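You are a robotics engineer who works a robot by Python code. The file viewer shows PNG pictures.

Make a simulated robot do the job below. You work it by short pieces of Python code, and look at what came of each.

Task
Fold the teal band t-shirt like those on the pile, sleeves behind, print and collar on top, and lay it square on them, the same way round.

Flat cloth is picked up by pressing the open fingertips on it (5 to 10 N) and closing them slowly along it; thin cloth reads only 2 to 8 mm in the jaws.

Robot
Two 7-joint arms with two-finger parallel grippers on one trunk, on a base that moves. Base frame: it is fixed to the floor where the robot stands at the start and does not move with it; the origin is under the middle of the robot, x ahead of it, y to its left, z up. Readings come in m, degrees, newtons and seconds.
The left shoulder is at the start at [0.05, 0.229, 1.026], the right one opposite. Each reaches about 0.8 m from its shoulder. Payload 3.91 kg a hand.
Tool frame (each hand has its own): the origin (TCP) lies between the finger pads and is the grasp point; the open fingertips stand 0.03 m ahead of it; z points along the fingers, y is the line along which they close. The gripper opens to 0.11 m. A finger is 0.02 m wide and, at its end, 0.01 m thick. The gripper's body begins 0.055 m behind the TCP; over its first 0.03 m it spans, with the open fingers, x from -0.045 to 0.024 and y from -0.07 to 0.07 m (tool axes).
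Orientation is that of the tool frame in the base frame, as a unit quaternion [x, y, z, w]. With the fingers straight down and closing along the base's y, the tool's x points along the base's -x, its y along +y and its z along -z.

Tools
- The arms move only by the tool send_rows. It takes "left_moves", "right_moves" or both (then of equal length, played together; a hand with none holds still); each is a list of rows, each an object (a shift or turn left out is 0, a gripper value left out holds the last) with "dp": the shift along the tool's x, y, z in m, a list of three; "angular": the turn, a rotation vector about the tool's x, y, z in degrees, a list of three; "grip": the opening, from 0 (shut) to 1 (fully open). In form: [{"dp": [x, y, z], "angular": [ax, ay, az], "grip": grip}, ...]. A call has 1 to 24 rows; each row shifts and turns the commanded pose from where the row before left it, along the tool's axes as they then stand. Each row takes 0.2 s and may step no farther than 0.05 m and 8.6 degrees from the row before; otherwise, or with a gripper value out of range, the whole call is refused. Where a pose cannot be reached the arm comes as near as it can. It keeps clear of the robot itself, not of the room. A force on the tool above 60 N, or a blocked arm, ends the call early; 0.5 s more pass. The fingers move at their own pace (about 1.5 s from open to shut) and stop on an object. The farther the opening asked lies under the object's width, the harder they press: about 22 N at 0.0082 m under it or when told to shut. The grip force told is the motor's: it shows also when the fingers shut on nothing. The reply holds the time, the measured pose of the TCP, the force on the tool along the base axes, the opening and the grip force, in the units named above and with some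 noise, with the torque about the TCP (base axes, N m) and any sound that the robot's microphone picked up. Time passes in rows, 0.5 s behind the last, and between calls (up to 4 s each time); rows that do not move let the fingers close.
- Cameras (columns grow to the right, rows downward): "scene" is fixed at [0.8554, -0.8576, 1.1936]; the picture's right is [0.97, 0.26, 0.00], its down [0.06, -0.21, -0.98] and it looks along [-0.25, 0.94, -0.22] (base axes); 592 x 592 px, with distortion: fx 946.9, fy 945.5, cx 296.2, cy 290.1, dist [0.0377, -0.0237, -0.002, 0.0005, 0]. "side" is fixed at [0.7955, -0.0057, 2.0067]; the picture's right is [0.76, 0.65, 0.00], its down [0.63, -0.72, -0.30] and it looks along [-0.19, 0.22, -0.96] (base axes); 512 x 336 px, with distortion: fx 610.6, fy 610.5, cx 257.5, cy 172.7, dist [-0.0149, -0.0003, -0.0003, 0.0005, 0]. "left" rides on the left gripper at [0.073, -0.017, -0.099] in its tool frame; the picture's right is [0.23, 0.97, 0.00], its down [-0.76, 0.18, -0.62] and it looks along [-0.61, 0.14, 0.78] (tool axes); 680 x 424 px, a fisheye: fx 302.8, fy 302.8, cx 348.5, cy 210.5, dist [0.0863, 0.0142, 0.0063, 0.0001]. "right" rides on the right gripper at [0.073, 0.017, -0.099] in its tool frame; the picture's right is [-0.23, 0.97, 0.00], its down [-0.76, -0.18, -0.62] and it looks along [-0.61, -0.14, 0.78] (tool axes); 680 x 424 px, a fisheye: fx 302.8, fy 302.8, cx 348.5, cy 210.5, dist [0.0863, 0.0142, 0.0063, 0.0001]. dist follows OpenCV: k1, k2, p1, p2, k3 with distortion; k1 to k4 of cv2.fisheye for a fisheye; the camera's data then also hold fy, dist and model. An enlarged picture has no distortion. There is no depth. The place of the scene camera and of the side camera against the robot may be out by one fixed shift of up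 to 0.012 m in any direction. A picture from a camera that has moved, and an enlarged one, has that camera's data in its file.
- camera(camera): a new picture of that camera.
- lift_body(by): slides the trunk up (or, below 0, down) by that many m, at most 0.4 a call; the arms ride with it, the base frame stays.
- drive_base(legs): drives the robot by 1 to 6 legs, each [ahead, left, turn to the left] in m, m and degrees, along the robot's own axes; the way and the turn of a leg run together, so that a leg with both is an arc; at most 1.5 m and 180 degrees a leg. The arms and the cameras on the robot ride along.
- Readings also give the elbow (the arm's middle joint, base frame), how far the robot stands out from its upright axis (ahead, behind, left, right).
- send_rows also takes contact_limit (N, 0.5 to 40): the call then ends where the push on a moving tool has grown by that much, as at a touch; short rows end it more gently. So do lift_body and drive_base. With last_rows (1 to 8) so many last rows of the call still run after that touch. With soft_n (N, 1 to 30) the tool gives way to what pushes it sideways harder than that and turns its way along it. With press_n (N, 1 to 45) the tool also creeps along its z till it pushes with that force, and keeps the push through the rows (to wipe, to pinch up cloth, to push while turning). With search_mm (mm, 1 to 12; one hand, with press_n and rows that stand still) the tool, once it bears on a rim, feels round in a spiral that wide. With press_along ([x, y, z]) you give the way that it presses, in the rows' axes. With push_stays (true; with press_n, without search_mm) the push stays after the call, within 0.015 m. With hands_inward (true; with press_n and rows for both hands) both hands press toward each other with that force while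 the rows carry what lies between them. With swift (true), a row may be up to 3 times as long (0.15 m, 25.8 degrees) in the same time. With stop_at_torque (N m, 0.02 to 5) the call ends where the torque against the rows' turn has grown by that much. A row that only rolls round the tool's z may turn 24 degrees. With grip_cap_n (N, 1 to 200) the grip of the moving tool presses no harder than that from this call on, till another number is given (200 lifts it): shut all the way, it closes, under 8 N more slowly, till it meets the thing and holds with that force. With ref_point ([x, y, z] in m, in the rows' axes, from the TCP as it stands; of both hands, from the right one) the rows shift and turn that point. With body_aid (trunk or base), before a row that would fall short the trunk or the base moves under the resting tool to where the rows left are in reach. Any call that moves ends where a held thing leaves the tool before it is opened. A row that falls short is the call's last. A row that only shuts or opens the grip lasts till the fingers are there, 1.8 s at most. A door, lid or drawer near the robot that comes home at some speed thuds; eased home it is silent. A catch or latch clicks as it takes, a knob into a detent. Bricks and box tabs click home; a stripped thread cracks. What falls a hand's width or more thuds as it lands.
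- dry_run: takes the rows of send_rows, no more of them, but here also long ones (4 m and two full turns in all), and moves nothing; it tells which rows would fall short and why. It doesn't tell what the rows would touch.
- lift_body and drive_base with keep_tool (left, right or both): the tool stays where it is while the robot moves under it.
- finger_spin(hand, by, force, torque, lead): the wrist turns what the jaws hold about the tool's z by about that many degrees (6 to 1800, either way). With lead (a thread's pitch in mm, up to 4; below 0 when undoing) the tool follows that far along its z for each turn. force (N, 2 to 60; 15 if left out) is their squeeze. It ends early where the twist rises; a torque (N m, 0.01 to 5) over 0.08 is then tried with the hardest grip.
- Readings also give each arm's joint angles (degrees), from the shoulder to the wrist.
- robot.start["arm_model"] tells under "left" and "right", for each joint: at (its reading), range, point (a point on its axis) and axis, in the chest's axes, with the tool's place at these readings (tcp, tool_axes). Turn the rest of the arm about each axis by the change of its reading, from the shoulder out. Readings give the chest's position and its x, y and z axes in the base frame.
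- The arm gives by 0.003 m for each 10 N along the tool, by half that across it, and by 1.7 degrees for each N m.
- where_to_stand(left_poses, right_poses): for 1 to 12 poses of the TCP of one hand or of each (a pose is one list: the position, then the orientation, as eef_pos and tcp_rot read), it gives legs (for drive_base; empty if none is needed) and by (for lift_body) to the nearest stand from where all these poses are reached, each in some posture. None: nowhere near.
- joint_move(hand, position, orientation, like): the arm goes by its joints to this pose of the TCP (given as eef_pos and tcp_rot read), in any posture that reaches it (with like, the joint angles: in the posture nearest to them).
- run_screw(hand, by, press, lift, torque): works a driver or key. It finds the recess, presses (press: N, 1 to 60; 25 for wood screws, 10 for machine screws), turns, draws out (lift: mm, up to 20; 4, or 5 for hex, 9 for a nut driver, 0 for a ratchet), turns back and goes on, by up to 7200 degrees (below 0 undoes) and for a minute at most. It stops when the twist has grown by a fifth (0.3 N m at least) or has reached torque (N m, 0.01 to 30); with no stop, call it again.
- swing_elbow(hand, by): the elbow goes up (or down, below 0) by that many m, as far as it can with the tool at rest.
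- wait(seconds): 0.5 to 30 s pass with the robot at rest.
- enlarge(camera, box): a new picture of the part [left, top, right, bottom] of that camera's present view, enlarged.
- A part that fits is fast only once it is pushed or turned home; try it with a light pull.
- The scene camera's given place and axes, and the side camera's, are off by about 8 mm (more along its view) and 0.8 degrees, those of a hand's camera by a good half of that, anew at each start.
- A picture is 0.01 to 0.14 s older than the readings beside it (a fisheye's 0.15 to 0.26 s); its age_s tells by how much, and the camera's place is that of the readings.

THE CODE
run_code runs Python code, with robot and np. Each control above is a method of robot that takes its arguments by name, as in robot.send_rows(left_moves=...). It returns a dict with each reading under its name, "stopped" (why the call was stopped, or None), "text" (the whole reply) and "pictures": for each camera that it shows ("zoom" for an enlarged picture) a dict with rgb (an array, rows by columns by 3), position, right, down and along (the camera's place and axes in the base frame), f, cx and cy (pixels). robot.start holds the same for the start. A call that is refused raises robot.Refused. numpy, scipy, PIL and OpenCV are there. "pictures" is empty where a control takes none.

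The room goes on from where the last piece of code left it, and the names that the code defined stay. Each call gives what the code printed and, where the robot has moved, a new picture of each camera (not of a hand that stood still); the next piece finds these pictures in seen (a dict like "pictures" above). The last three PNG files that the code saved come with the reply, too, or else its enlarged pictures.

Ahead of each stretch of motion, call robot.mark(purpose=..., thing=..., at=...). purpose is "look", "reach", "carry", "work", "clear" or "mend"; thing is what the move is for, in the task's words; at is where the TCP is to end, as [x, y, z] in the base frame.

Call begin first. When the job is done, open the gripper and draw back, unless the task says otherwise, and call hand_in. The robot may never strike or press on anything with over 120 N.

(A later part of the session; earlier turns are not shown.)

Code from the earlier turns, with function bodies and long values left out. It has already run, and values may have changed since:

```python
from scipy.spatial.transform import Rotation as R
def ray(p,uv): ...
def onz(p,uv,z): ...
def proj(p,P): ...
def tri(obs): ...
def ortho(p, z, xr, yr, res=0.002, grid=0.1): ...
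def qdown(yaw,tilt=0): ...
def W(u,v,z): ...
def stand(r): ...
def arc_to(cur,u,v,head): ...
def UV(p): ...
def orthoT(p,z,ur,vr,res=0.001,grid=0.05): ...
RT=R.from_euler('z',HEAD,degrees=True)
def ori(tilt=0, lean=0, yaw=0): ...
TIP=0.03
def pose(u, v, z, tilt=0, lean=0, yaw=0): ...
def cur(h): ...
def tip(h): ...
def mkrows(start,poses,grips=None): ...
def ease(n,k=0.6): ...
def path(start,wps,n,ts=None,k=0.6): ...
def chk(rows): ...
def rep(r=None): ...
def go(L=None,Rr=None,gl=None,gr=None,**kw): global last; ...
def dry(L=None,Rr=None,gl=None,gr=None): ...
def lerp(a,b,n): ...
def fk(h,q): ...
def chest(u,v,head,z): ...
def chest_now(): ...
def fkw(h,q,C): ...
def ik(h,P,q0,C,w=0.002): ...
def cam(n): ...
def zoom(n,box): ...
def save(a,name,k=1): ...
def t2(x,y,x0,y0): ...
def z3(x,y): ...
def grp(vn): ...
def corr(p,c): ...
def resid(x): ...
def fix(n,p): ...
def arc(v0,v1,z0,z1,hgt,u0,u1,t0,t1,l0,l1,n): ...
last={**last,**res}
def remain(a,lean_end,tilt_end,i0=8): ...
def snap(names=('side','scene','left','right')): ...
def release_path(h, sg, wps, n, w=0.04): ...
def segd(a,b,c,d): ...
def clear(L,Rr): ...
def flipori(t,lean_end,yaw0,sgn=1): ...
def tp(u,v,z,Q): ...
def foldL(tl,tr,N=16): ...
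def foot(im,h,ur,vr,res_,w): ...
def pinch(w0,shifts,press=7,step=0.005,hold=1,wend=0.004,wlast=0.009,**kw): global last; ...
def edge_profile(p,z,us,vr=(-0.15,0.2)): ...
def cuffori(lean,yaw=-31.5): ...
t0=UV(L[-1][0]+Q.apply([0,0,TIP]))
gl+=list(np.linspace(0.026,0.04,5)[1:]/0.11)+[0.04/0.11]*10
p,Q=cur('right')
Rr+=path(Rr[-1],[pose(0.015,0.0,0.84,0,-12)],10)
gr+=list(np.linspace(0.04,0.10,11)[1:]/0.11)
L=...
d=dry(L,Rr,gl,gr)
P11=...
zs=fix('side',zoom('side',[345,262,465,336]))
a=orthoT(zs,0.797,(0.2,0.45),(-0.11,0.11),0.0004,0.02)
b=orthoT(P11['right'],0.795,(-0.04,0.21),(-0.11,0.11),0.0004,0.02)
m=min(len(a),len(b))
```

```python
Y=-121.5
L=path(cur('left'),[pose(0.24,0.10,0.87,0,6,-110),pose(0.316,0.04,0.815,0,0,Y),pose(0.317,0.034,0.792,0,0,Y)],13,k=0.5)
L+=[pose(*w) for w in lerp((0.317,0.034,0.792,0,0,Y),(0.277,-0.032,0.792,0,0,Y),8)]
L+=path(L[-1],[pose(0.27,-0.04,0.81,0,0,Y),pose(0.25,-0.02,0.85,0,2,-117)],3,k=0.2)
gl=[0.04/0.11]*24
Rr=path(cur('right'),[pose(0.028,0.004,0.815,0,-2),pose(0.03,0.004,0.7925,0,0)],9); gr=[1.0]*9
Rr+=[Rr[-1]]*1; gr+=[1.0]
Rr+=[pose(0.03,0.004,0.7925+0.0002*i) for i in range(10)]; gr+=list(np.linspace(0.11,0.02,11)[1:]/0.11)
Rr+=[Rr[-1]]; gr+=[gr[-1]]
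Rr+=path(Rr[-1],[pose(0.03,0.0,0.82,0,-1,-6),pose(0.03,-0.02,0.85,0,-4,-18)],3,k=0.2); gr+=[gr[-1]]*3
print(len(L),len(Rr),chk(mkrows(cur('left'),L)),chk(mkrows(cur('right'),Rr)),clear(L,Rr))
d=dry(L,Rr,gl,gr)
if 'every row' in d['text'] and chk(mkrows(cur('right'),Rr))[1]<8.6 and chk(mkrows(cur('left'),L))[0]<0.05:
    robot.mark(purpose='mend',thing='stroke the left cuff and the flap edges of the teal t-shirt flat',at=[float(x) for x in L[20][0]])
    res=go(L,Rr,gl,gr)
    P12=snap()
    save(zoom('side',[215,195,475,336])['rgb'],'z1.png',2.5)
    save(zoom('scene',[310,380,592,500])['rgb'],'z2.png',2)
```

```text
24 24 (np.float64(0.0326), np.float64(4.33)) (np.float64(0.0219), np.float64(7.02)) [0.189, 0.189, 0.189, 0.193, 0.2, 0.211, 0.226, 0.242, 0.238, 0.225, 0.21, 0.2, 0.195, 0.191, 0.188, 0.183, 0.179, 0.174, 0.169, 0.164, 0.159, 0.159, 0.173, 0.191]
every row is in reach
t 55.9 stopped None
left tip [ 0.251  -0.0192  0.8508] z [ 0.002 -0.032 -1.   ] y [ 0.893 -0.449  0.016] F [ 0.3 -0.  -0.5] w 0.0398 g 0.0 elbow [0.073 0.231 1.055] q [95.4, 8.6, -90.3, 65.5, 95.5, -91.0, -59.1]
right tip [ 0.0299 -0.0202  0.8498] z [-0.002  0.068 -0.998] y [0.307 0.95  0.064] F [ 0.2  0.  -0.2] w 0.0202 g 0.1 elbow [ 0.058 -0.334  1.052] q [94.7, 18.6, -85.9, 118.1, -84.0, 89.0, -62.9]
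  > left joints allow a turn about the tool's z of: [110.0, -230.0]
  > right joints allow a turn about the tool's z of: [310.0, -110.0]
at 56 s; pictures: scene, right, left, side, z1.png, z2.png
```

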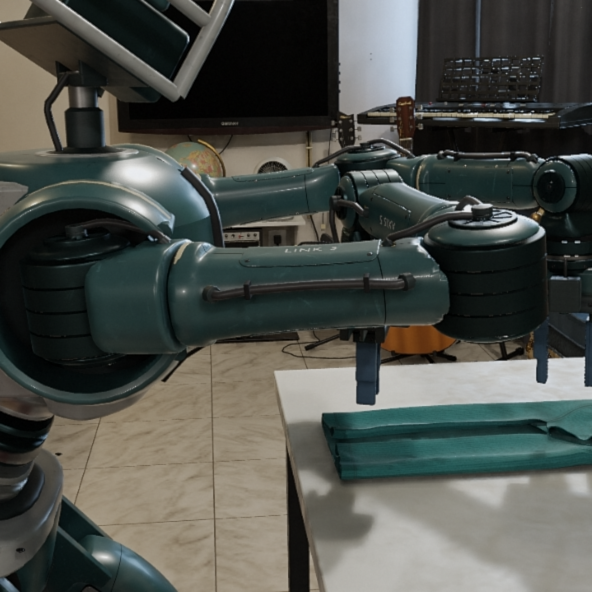

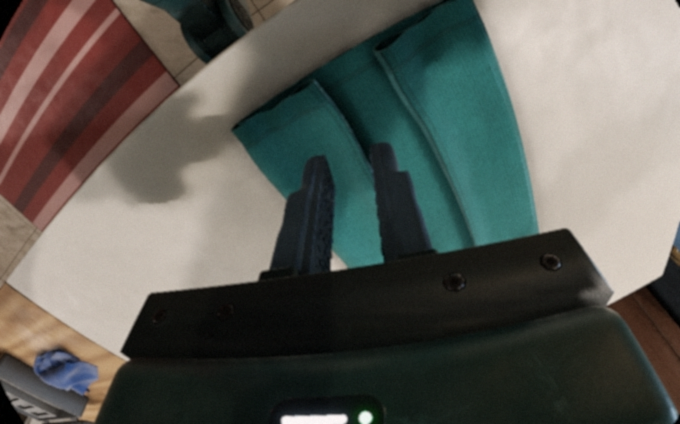

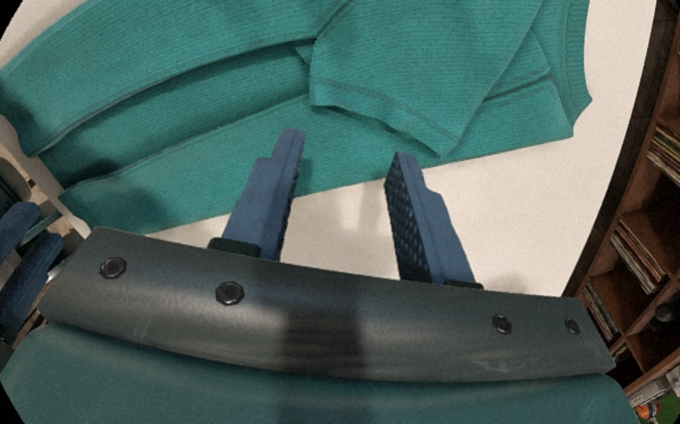

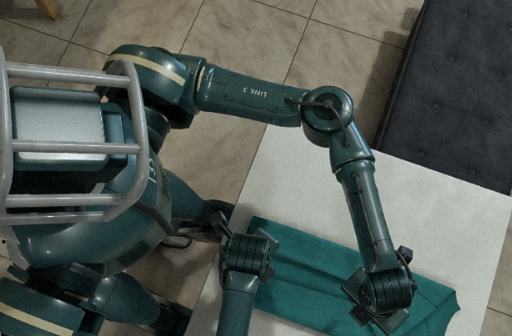

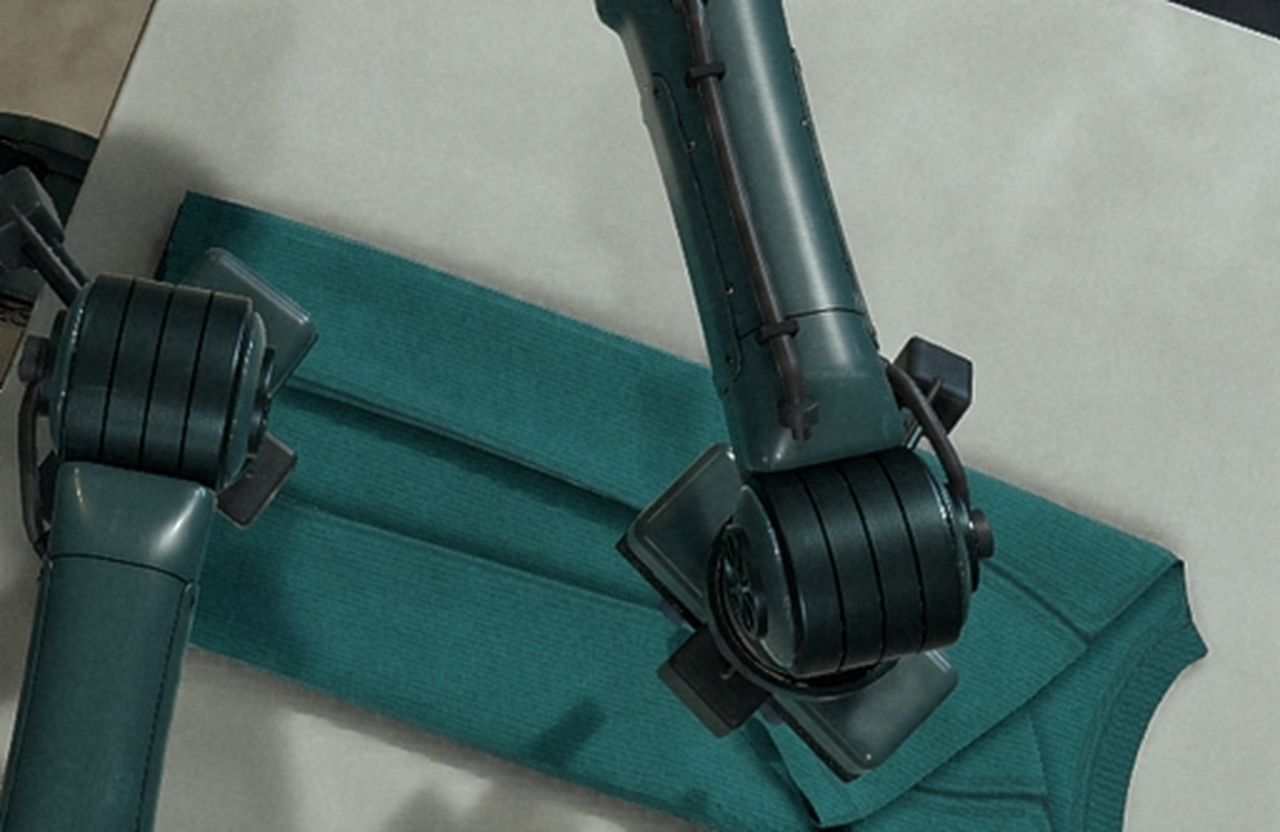

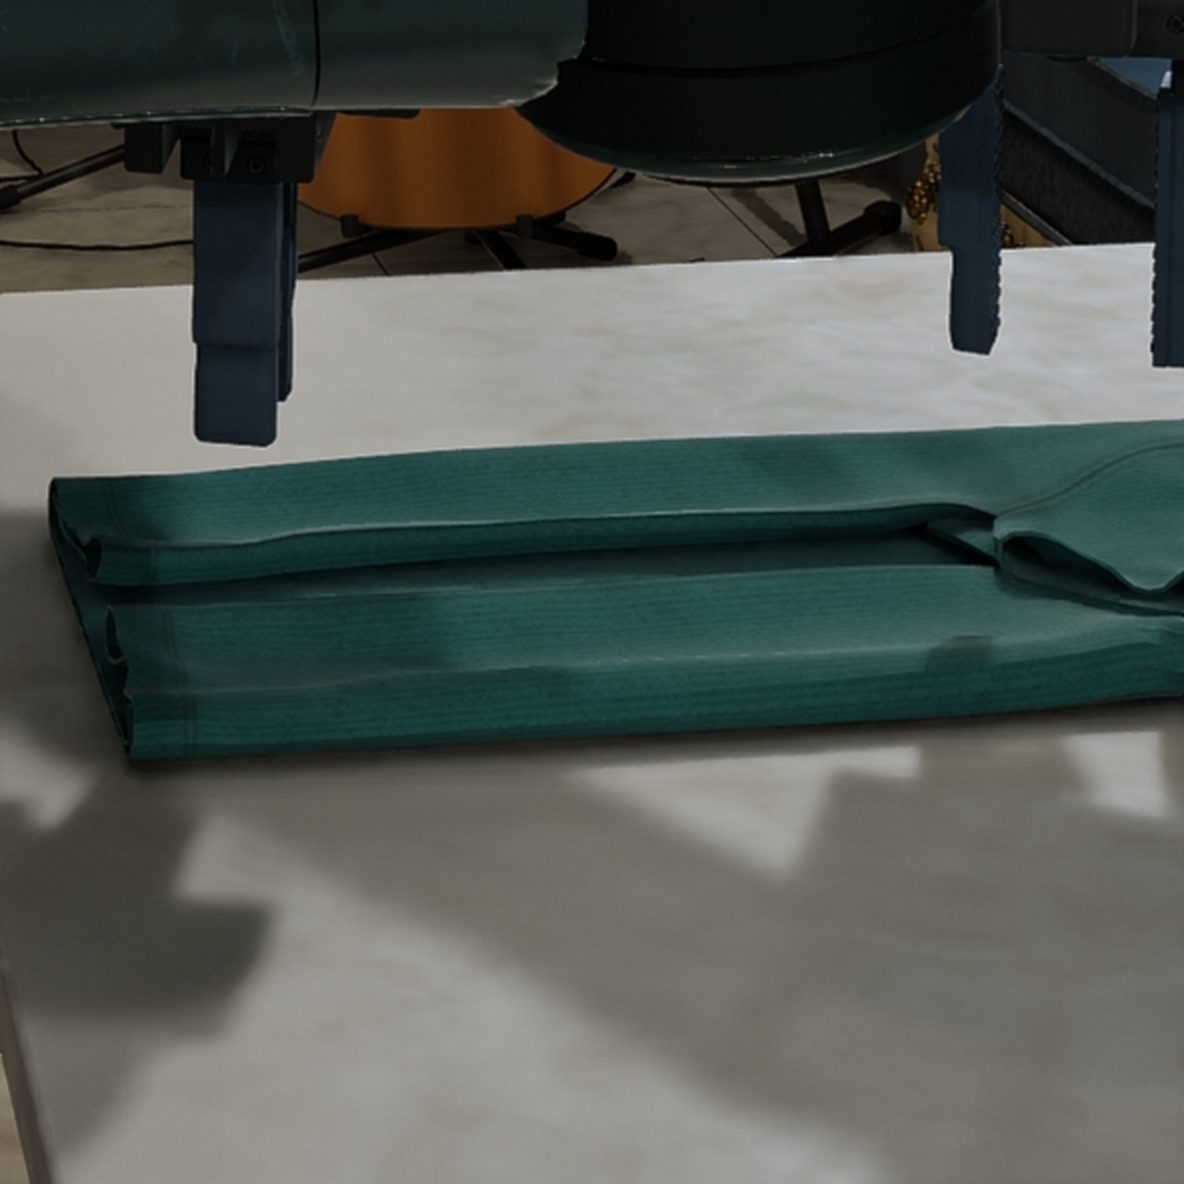

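```python
def oriU(tilt=0,lean=0,yaw=-90): return ori(tilt,lean,yaw)
C0=chest_now(); print(UV(C0[0]))
def trace(h,seq,q0,ub,vb,head=20.4,zc=1.026,show=True):
    C=chest(ub,vb,head,zc); q=q0
    for w in seq:
        q,e,a,pts=ik(h,pose(*w),q,C)
        if show: print(h[0],w,q.round(),round(e,3),round(a,1),'elb',UV(pts[3]).round(2),'wr',UV(pts[5]).round(2))
    return q
qr=trace('right',[(0.017,-0.055,0.785,0,-12,-90),(0.03,-0.055,0.90,0,-12,-90)],last['right_joint angles'],-0.287,-0.02)
ql=trace('left',[(0.017,0.055,0.785,0,12,-90),(0.03,0.055,0.90,0,12,-90)],last['left_joint angles'],-0.287,-0.02)
for ub in(-0.50,):
    q=trace('right',[(-0.18,-0.055,0.90,0,-12,-90),(-0.05,-0.055,0.93,0,-12,-90),(0.09,-0.055,0.81,-10,-12,-90),(0.15,-0.055,0.80,10,-12,-90),(0.0,-0.03,0.88,30,-5,-90),(-0.11,0,0.83,65,0,-90),(-0.06,0,0.785,70,0,-90),(-0.04,0,0.9,45,0,-90),(0.0,-0.1,1.05,0,0,-90),(0.0,-0.25,1.07,0,0,-180),(0.0,-0.3,1.07,0,0,-270)],qr,ub,-0.02)
    trace('left',[(-0.18,0.055,0.90,0,12,-90),(-0.05,0.055,0.93,0,12,-90),(0.09,0.055,0.81,-10,12,-90),(0.15,0.055,0.80,10,12,-90)],ql,ub,-0.02)
trace('right',[(0.25,-0.385,1.08,10,0,-270),(0.42,-0.385,1.07,45,0,-270),(0.33,-0.385,0.96,55,0,-270),(0.23,-0.385,0.865,65,0,-270),(0.16,-0.385,0.865,65,0,-270)],q,-0.29,-0.10)
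```

```text
[-0.2874 -0.0211  1.0263]
r (0.017, -0.055, 0.785, 0, -12, -90) [ 82.  33. -88. 130. -98.  81.   7.] 0.0 0.0 elb [ 0.03 -0.4   0.99] wr [ 0.02 -0.1   1.  ]
r (0.03, -0.055, 0.9, 0, -12, -90) [ 94.  31. -75. 125. -79.  90.   5.] 0.0 0.0 elb [ 0.04 -0.39  1.05] wr [ 0.03 -0.1   1.12]
l (0.017, 0.055, 0.785, 0, 12, -90) [ 84.  42. -90. 134.  84. -78.   2.] 0.0 0.0 elb [0.01 0.4  1.  ] wr [0.02 0.1  1.  ]
l (0.03, 0.055, 0.9, 0, 12, -90) [ 97.  41. -78. 128. 105. -88.  -0.] 0.0 0.0 elb [0.01 0.4  1.06] wr [0.03 0.1  1.12]
r (-0.18, -0.055, 0.9, 0, -12, -90) [ 94.  31. -75. 124. -79.  90.   4.] 0.0 0.0 elb [-0.18 -0.39  1.05] wr [-0.18 -0.1   1.12]
r (-0.05, -0.055, 0.93, 0, -12, -90) [ 96.  26. -76.  95. -79.  95. -19.] 0.0 0.0 elb [-0.16 -0.37  1.06] wr [-0.05 -0.1   1.15]
r (0.09, -0.055, 0.81, -10, -12, -90) [ 87.   1. -82.  32. -83.  95. -59.] 0.0 0.0 elb [-0.14 -0.24  1.01] wr [ 0.13 -0.1   1.02]
r (0.15, -0.055, 0.8, 10, -12, -90) [ 86.   6. -84.  43. -93.  76. -53.] 0.0 0.0 elb [-0.14 -0.26  1.01] wr [ 0.11 -0.1   1.01]
r (0.0, -0.03, 0.88, 30, -5, -90) [  91.   21.  -84.  106. -116.   89.   -5.] 0.0 0.0 elb [-0.15 -0.34  1.04] wr [-0.11 -0.05  1.07]
r (-0.11, 0, 0.83, 65, 0, -90) [  97.   -3. -116.  128. -148.  112.   43.] 0.0 0.0 elb [-0.14 -0.21  1.05] wr [-0.31  0.    0.92]
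r (-0.06, 0, 0.785, 70, 0, -90) [  93.   -4. -127.  117. -158.  105.   45.] 0.0 0.0 elb [-0.14 -0.21  1.03] wr [-0.27  0.    0.86]
r (-0.04, 0, 0.9, 45, 0, -90) [ 104.   12.  -97.  116. -123.   92.   15.] 0.0 0.0 elb [-0.15 -0.29  1.1 ] wr [-0.2   0.    1.06]
r (0.0, -0.1, 1.05, 0, 0, -90) [114.  16. -82.  66. -74. 112. -35.] 0.0 0.0 elb [-0.17 -0.32  1.15] wr [ 0.   -0.1   1.27]
r (0.0, -0.25, 1.07, 0, 0, -180) [123.  35. -95.  70. -68. 112.  39.] 0.0 0.0 elb [-0.23 -0.41  1.17] wr [ 0.   -0.25  1.29]
r (0.0, -0.3, 1.07, 0, 0, -270) [ 129.   39. -106.   69.  -65.  109.  121.] 0.0 0.0 elb [-0.25 -0.43  1.18] wr [ 0.   -0.3   1.29]
l (-0.18, 0.055, 0.9, 0, 12, -90) [ 97.  40. -78. 128. 105. -88.  -1.] 0.0 0.0 elb [-0.2   0.4   1.06] wr [-0.18  0.1   1.12]
l (-0.05, 0.055, 0.93, 0, 12, -90) [ 98.  33. -79.  98. 104. -93. -22.] 0.0 0.0 elb [-0.18  0.36  1.07] wr [-0.05  0.1   1.15]
l (0.09, 0.055, 0.81, -10, 12, -90) [ 88.   8. -84.  39. 100. -94. -60.] 0.0 0.0 elb [-0.14  0.23  1.02] wr [0.13 0.1  1.02]
l (0.15, 0.055, 0.8, 10, 12, -90) [ 87.  13. -86.  49.  89. -75. -54.] 0.0 0.0 elb [-0.14  0.26  1.01] wr [0.11 0.1  1.01]
r (0.25, -0.385, 1.08, 10, 0, -270) [ 130.   38. -106.   67.  -70.  102.  118.] 0.0 0.0 elb [-0.04 -0.51  1.18] wr [ 0.21 -0.39  1.3 ]
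r (0.42, -0.385, 1.07, 45, 0, -270) [ 120.   35. -107.   61.  -89.   62.  118.] 0.0 0.0 elb [-0.01 -0.49  1.15] wr [ 0.26 -0.39  1.23]
r (0.33, -0.385, 0.96, 55, 0, -270) [ 112.   59. -107.  106. -124.   54.  151.] 0.0 0.0 elb [-0.07 -0.58  1.09] wr [ 0.15 -0.39  1.09]
r (0.23, -0.385, 0.865, 65, 0, -270) [  14.   53.  -15.  132. -161.   66.  135.] 0.001 1.0 elb [-0.18 -0.57  0.85] wr [ 0.03 -0.39  0.96]
r (0.16, -0.385, 0.865, 65, 0, -270) [  -3.   54.   -2.  141. -161.   64.  134.] 0.021 1.9 elb [-0.23 -0.58  0.84] wr [-0.02 -0.4   0.95]
at 56 s; pictures: none, as the robot has not moved
```

```python
n=14
L=path(cur('left'),[pose(0.16,0.07,0.865,0,10,-104),pose(0.04,0.07,0.845,0,13,-91),pose(0.017,0.055,0.808,0,13,-90)],n)
Rr=path(cur('right'),[pose(0.022,-0.055,0.84,0,-13,-75),pose(0.017,-0.055,0.811,0,-13,-90)],n,ts=[0,0.62,1],k=0.3)
gl=[0.04/0.11]*n; gr=list(np.linspace(0.02,0.04,5)[1:]/0.11)+[0.04/0.11]*(n-4)
print(chk(mkrows(cur('left'),L)),chk(mkrows(cur('right'),Rr)),clear(L,Rr))
# the right camera against the left hand
print([round(float(segd(l[0],l[0]+l[1].apply([0,0,-0.19]),r_[0]+r_[1].apply([0.073,0.017,-0.099]),r_[0]+r_[1].apply([0.073,0.017,-0.11]))),3) for l,r_ in zip(L,Rr)])
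d=dry(L,Rr,gl,gr)
```

```text
(np.float64(0.0293), np.float64(3.06)) (np.float64(0.0062), np.float64(7.63)) [0.2, 0.21, 0.205, 0.199, 0.194, 0.187, 0.177, 0.164, 0.15, 0.138, 0.13, 0.123, 0.115, 0.11]
[0.275, 0.262, 0.246, 0.228, 0.21, 0.191, 0.17, 0.148, 0.13, 0.117, 0.11, 0.105, 0.102, 0.1]
every row is in reach
at 56 s; pictures: scene, side
```

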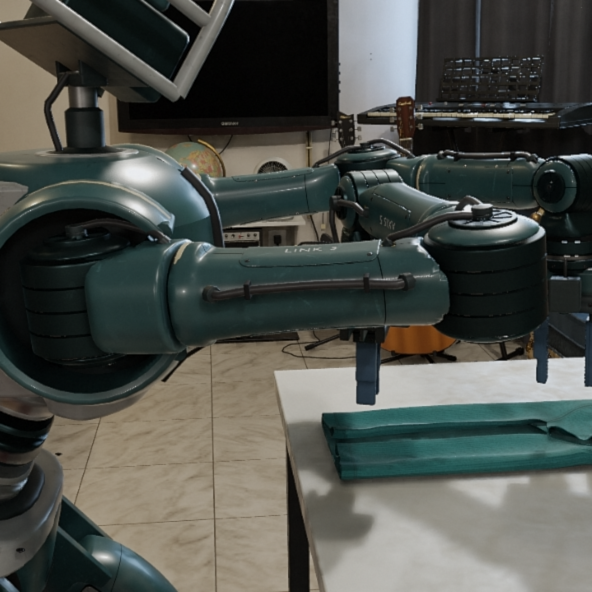

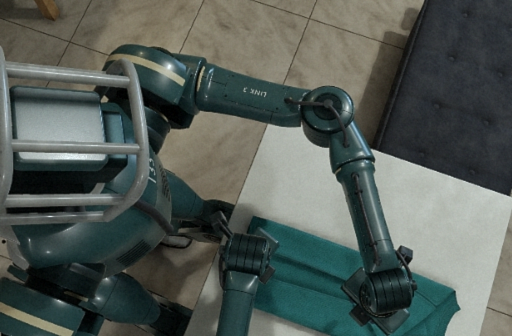

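```python
robot.mark(purpose='reach',thing='hem corners of the teal t-shirt',at=[float(x) for x in L[-1][0]])
res=go(L,Rr,gl,gr)
P13=snap()
ur,vr,rs=(-0.07,0.09),(-0.11,0.11),0.0004
ims=[]
for h in('left','right'):
    im=orthoT(P13[h],0.787,ur,vr,rs,0.02)
    for k in('left','right'): im=foot(im,k,ur,vr,rs,0.04)
    ims.append(im)
save(np.hstack(ims),'o.png',1.3)
```

```text
t 59.1 stopped None
left tip [0.0169 0.0559 0.8073] z [ 0.002 -0.226 -0.974] y [1.    0.    0.002] F [ 0.4 -0.3  0. ] w 0.0398 g 0.1 elbow [0.004 0.406 1.027] q [90.3, 44.0, -91.4, 134.8, 88.9, -76.0, 1.5]
right tip [ 0.0167 -0.0543  0.8108] z [ 0.006  0.229 -0.973] y [ 1.    -0.002  0.005] F [0.  0.  0.2] w 0.0403 g 0.0 elbow [ 0.03  -0.405  1.024] q [89.6, 32.9, -89.8, 129.9, -92.1, 77.1, 6.7]
  > left joints allow a turn about the tool's z of: [170.0, -170.0]
  > right joints allow a turn about the tool's z of: [160.0, -170.0]
at 59 s; pictures: scene, right, left, side, o.png
```

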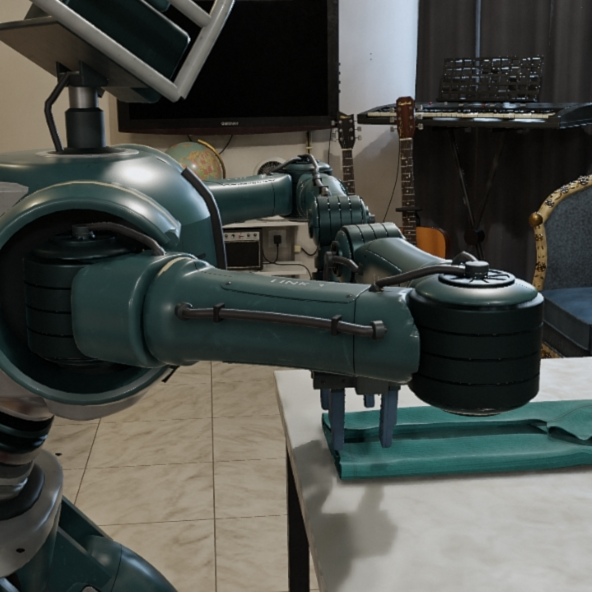

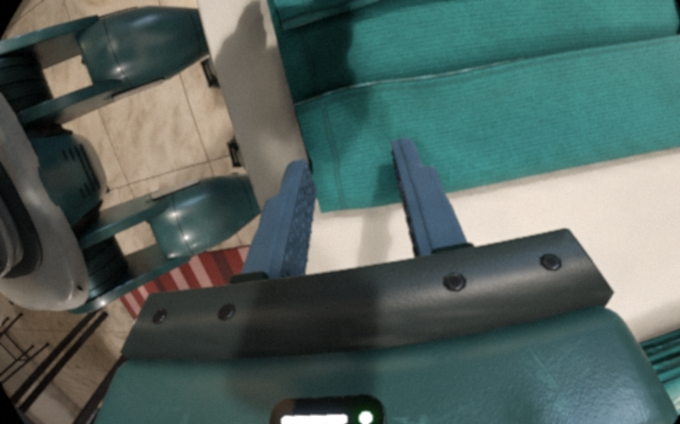

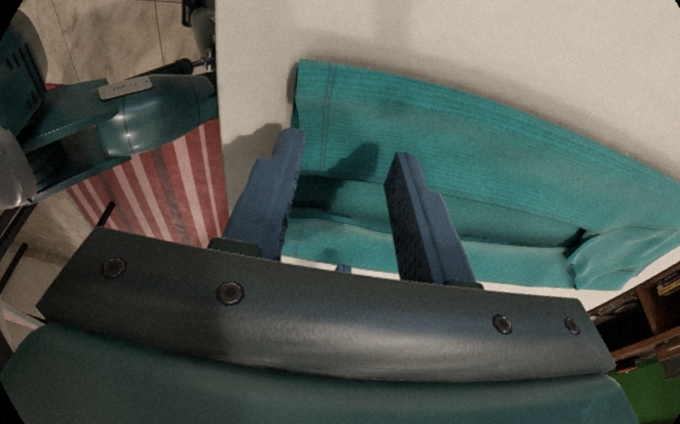

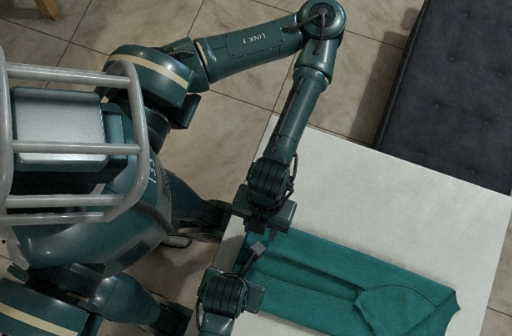

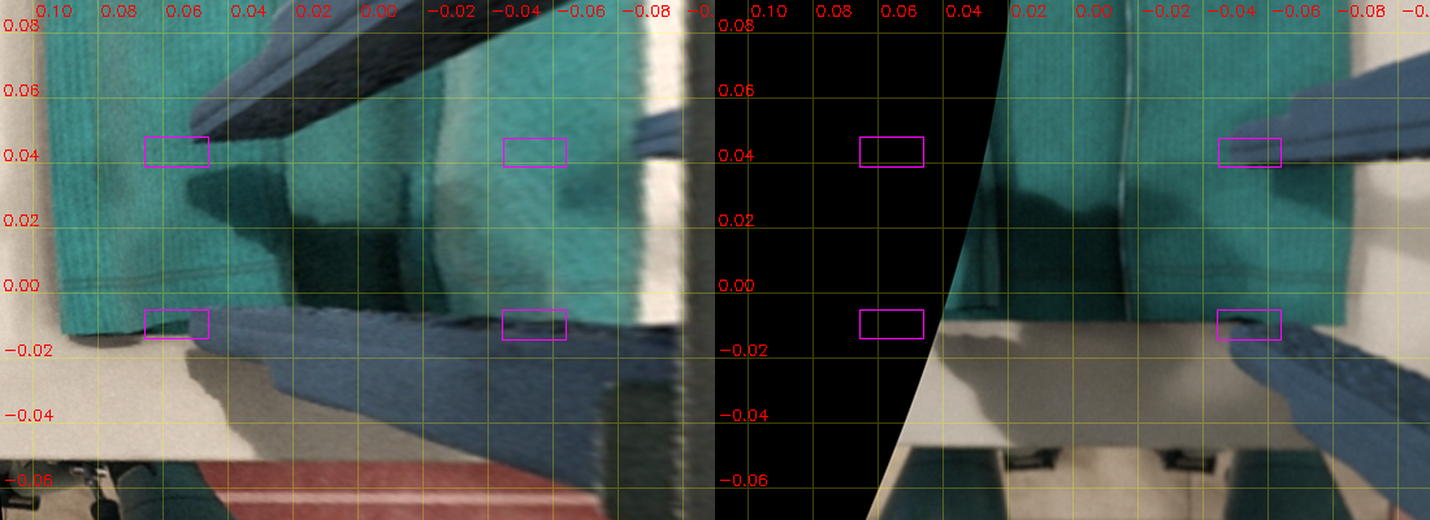

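```python
L=[pose(0.0205,0.0565,0.80,0,13,-90),pose(0.022,0.057,0.794,0,13,-90),pose(0.022,0.057,0.790,0,13,-90)]+[pose(0.022,0.057,0.790,0,13,-90)]*4
Rr=[pose(0.0195,-0.055,0.804,0,-13,-90),pose(0.021,-0.056,0.799,0,-13,-90),pose(0.021,-0.056,0.795,0,-13,-90)]+[pose(0.021,-0.056,0.795,0,-13,-90)]*4
res=go(L,Rr,press_n=8)
if last['left_wrist_force'][2]>4 and last['right_wrist_force'][2]>4:
    robot.mark(purpose='work',thing='pinch the hem of the teal t-shirt',at=[float(x) for x in pose(0.038,0.055,0.782,0,13,-90)[0]])
    res=pinch(0.04,{'left':1,'right':1},press=8,wend=0.008,wlast=0.012,step=0.004)
    save(np.hstack([zoom('left',[250,40,450,240])['rgb'],zoom('right',[250,70,450,270])['rgb']]),'z1.png')
    save(zoom('scene',[310,400,430,500])['rgb'],'z2.png')
```

```text
t 60.6 stopped None
left tip [0.0224 0.0537 0.7816] z [-0.008 -0.226 -0.974] y [ 1.    -0.001 -0.008] F [0.2 0.5 8.6] w 0.0398 g 0.1 elbow [0.006 0.403 1.012] q [87.0, 43.4, -93.7, 132.8, 84.8, -74.2, 0.1]
right tip [ 0.0218 -0.0539  0.7865] z [-0.002  0.219 -0.976] y [ 1.     0.    -0.002] F [-0.4 -1.8  8.8] w 0.0403 g 0.1 elbow [ 0.03  -0.403  1.01 ] q [86.8, 32.4, -92.3, 128.1, -95.6, 75.9, 5.4]
  > left joints allow a turn about the tool's z of: [170.0, -170.0]
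  > right joints allow a turn about the tool's z of: [170.0, -170.0]
t 62.7 stopped None
left tip [0.0379 0.0538 0.7815] z [-0.006 -0.232 -0.973] y [ 1.     0.001 -0.006] F [-1.8  0.4  9.8] w 0.0076 g 11.5 elbow [0.006 0.403 1.011] q [86.8, 43.3, -93.3, 129.9, 85.7, -73.9, -2.7]
right tip [ 0.0369 -0.0533  0.7868] z [ 0.002  0.219 -0.976] y [1.    0.005 0.003] F [-1.6 -0.   6.8] w 0.0083 g 12.7 elbow [ 0.031 -0.402  1.01 ] q [86.8, 32.3, -92.0, 125.3, -94.9, 75.9, 2.3]
  > left joints allow a turn about the tool's z of: [170.0, -170.0]
  > right joints allow a turn about the tool's z of: [170.0, -170.0]
at 63 s; pictures: scene, right, left, side, z1.png, z2.png
```

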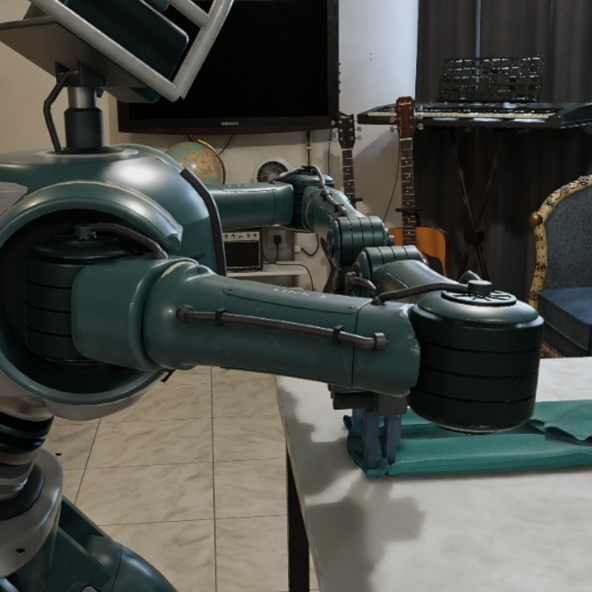

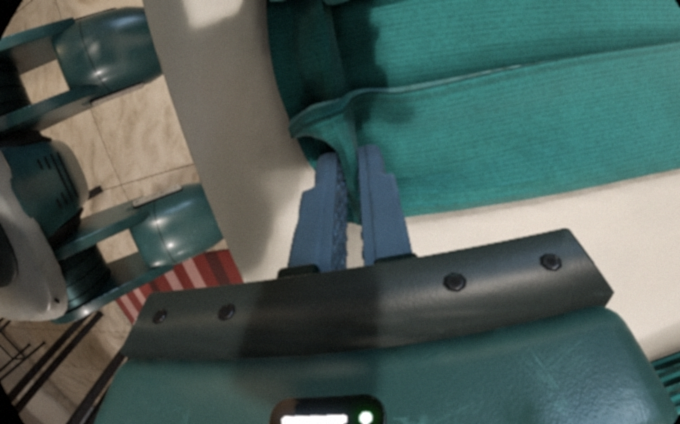

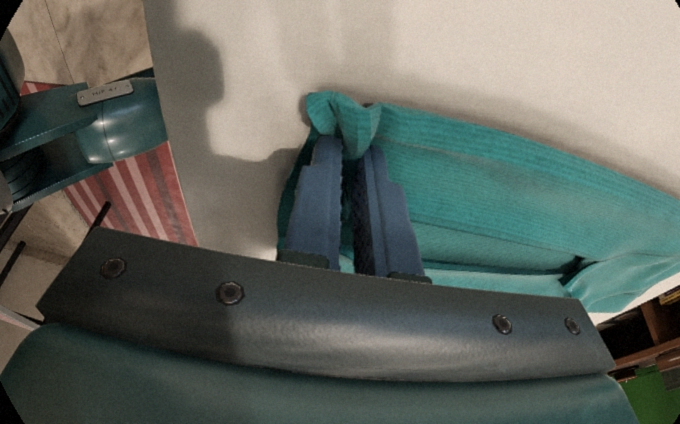

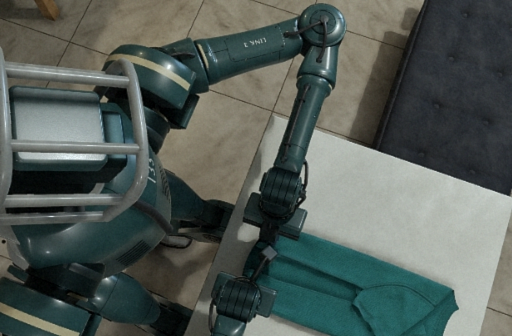

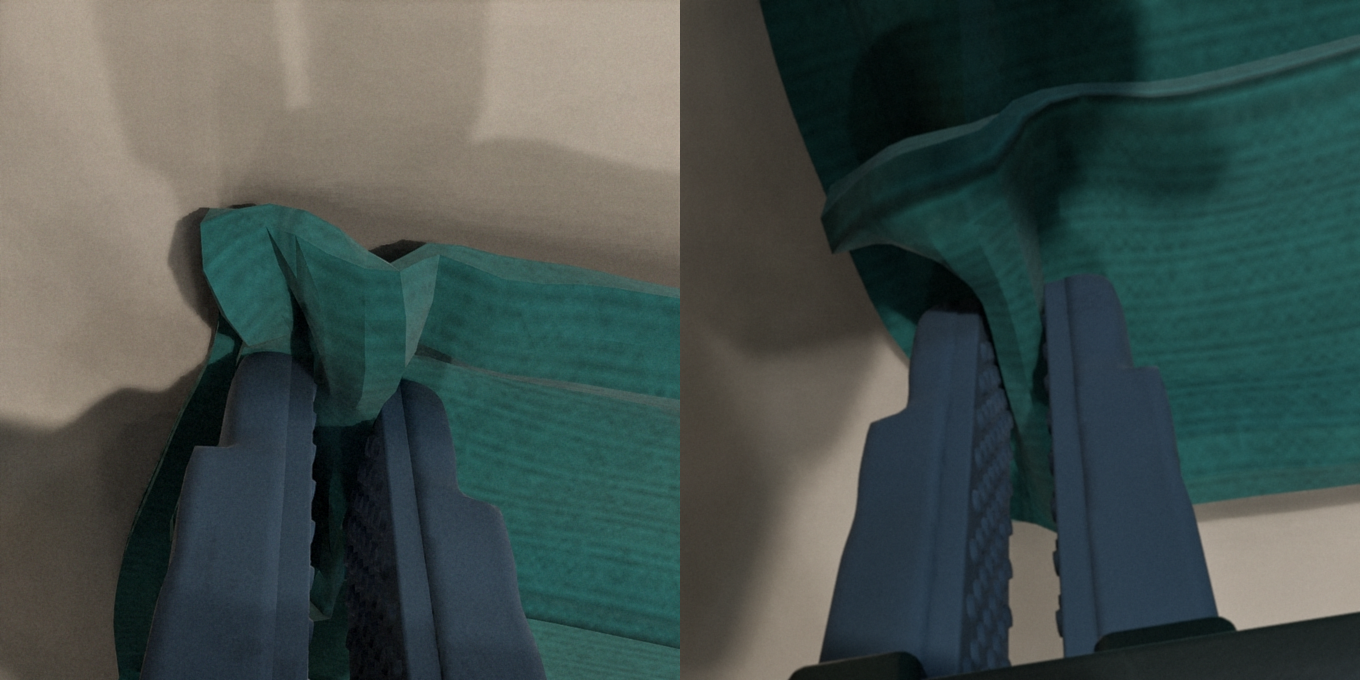

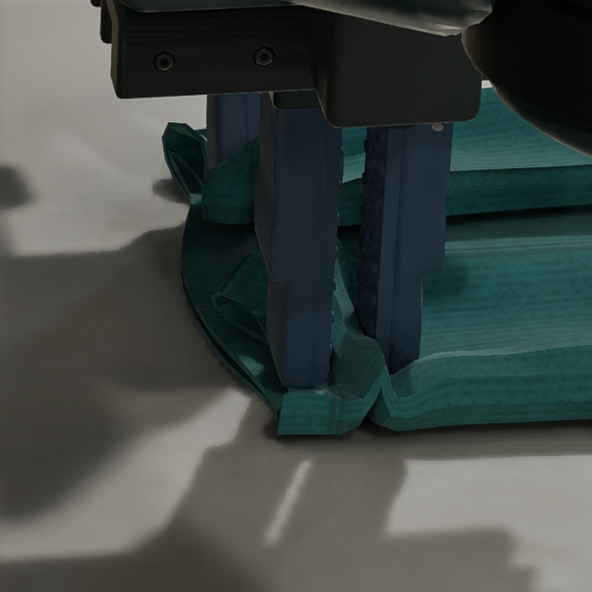

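```python
n=8
L=path(cur('left'),[pose(0.022,0.054,0.892,0,13,-90)],n); Rr=path(cur('right'),[pose(0.021,-0.0535,0.897,0,-13,-90)],n)
robot.mark(purpose='work',thing='fold the teal t-shirt in half, hem up to the collar',at=[float(x) for x in pose(0.09,0.054,0.81,0,13,-90)[0]])
res=go(L,Rr)
save(zoom('scene',[300,330,592,500])['rgb'],'z2.png',1.5)
```

```text
t 64.8 stopped None
left tip [0.022  0.0541 0.8892] z [ 0.001 -0.222 -0.975] y [ 1.    -0.004  0.002] F [ 0.4 -0.4 -0.8] w 0.0074 g 11.5 elbow [0.005 0.4   1.068] q [99.3, 42.7, -82.3, 131.3, 104.4, -83.1, 0.2]
right tip [ 0.0224 -0.054   0.8941] z [-0.007  0.23  -0.973] y [ 1.    -0.004 -0.008] F [ 0.2 -0.2 -0.2] w 0.0076 g 11.7 elbow [ 0.029 -0.402  1.064] q [97.2, 32.2, -79.8, 126.1, -77.5, 84.3, 5.0]
  > left joints allow a turn about the tool's z of: [170.0, -210.0]
  > right joints allow a turn about the tool's z of: [170.0, -180.0]
at 65 s; pictures: scene, right, left, side, z2.png
```

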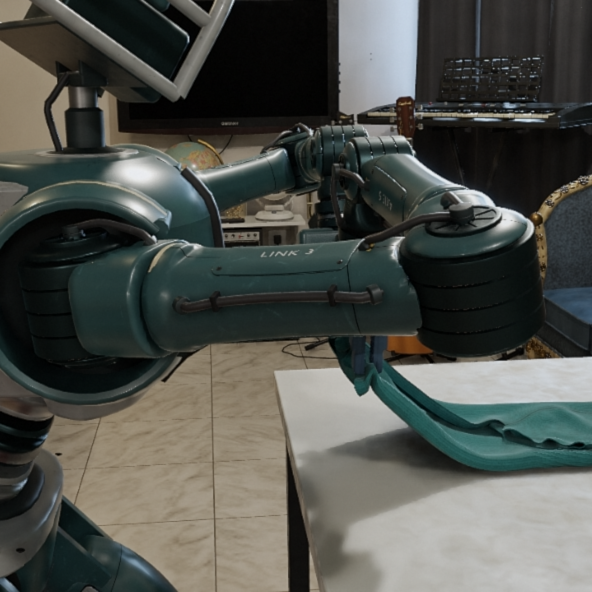

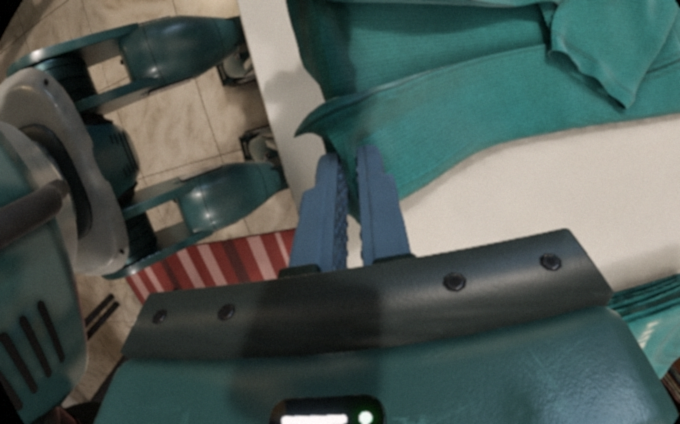

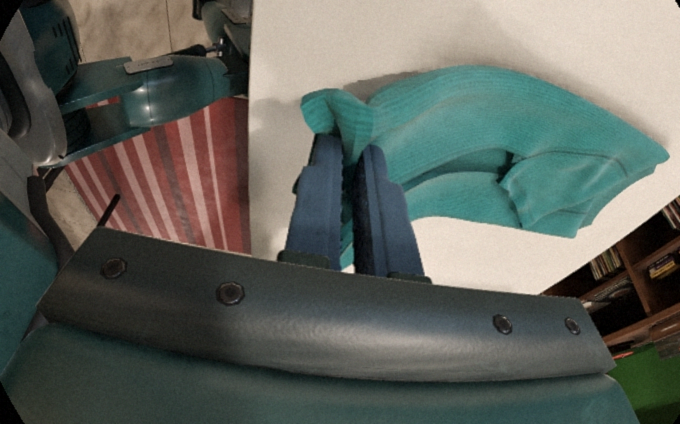

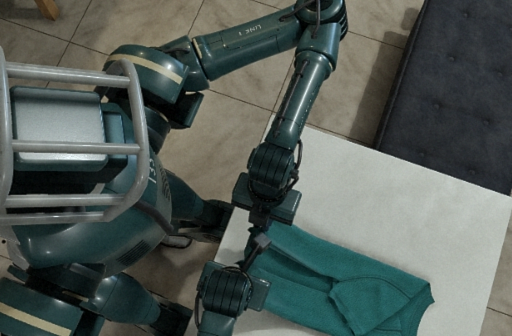

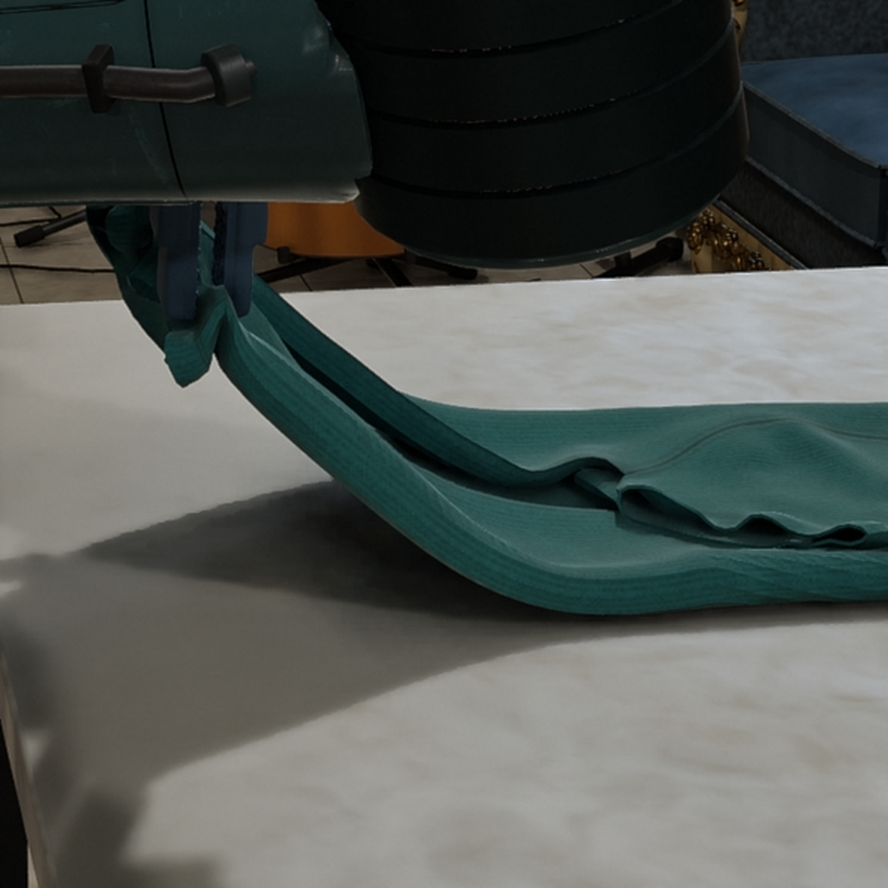

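```python
def far_extent(p,z=0.785,vr=(0.0,0.09),ur=(0.0,0.47)):
    im=orthoT(p,z,ur,vr,0.0005,0).astype(float)
    t=((im[...,1]-im[...,0])/(im[...,1]+im[...,0]+1)>0.17)&(im[...,1]>55)
    rows=np.where(t.sum(1)>=2)[0]; i=rows[0]
    return round(ur[1]-i*0.0005,4),round(vr[1]-np.where(t[i])[0].mean()*0.0005,4)
sd=fix('side',cam('side')); ct=far_extent(sd); print(ct,far_extent(P13['side']))
back=float(ct[0]-0.141); print(back)
if 0.18<back<0.27:
    res=robot.drive_base(legs=[[-back,0,0]]); last={**last,**res}; rep(res); print(UV(last['chest position']),last['robot x, y, heading'])
    P14=snap(); print(far_extent(P14['side'],ur=(0,0.3)))
```

```text
(np.float64(0.3825), np.float64(0.0465)) (np.float64(0.4335), np.float64(0.0497))
0.24150000000000002
t 67.0 stopped None
left tip [-0.2192  0.056   0.8892] z [ 0.001 -0.222 -0.975] y [ 1.    -0.004  0.002] F [ 0.1 -0.4 -0.3] w 0.0074 g 11.4 elbow [-0.236  0.403  1.068] q [99.3, 42.7, -82.3, 131.3, 104.3, -83.1, 0.2]
right tip [-0.219  -0.0518  0.8938] z [-0.005  0.231 -0.973] y [ 1.    -0.005 -0.006] F [0. 0. 0.] w 0.0076 g 11.3 elbow [-0.213 -0.4    1.064] q [97.2, 32.2, -79.9, 126.1, -77.5, 84.3, 5.0]
[-0.5287 -0.0185  1.0262] [0.144, -0.0813, 19.8]
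(np.float64(0.1345), np.float64(0.048))
at 67 s; pictures: scene, right, left, side
```

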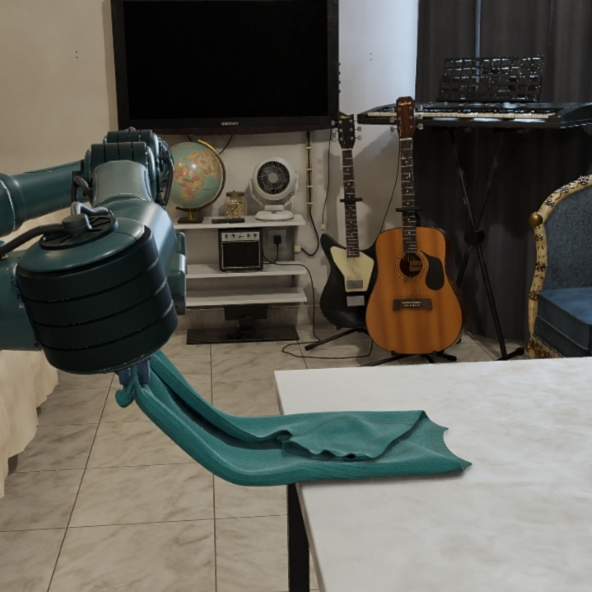

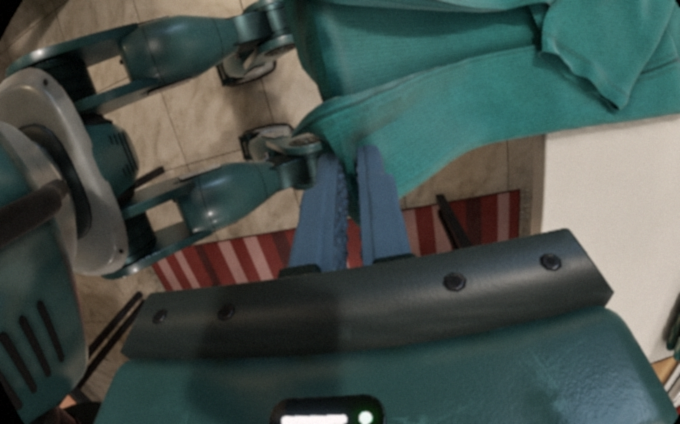

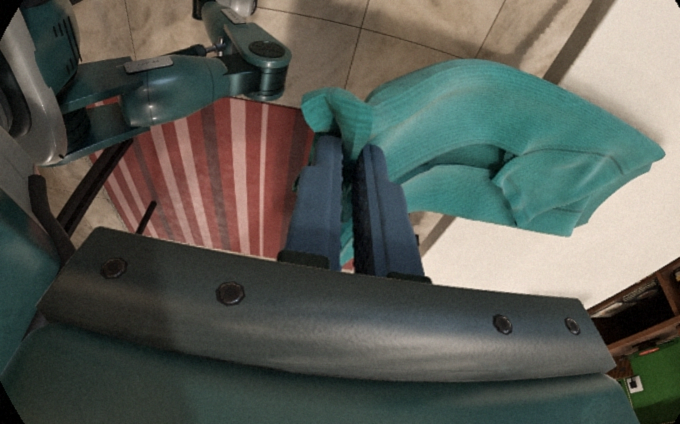

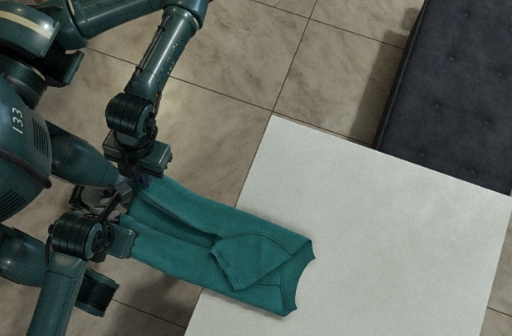

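```python
wp=[(-0.15,0.153,0),(-0.07,0.172,-2),(0.0,0.135,-5),(0.044,0.072,-8),(0.061,0.022,-9)]
n=20
L=path(cur('left'),[pose(u,0.052,0.7815+h,t,13,-90) for u,h,t in wp],n,k=0.6)
Rr=path(cur('right'),[pose(u,-0.056,0.7865+h,t,-13,-90) for u,h,t in wp],n,k=0.6)
print(chk(mkrows(cur('left'),L)),chk(mkrows(cur('right'),Rr)))
d=dry(L,Rr)
if 'every row' in d['text']:
    res=go(L,Rr)
    P15=snap()
    save(zoom('scene',[230,360,490,520])['rgb'],'z2.png',2)
    save(zoom('side',[160,200,330,336])['rgb'],'z1.png',2)
```

```text
(np.float64(0.0256), np.float64(0.9)) (np.float64(0.0257), np.float64(0.9))
every row is in reach
t 72.2 stopped None
left tip [0.0601 0.0523 0.8028] z [-0.16  -0.222 -0.962] y [ 0.987 -0.037 -0.156] F [-0.1 -0.2  0. ] w 0.0074 g 10.8 elbow [-0.168  0.246  1.014] q [87.3, 11.0, -85.9, 43.0, 101.4, -91.3, -58.3]
right tip [ 0.0608 -0.0561  0.8082] z [-0.159  0.222 -0.962] y [ 0.987  0.031 -0.156] F [ 0.2 -0.2  0.4] w 0.0074 g 11.4 elbow [-0.171 -0.243  1.016] q [87.6, 2.0, -84.3, 34.0, -80.2, 92.3, -59.2]
  > left joints allow a turn about the tool's z of: [110.0, -230.0]
  > right joints allow a turn about the tool's z of: [230.0, -110.0]
at 72 s; pictures: scene, right, left, side, z2.png, z1.png
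```

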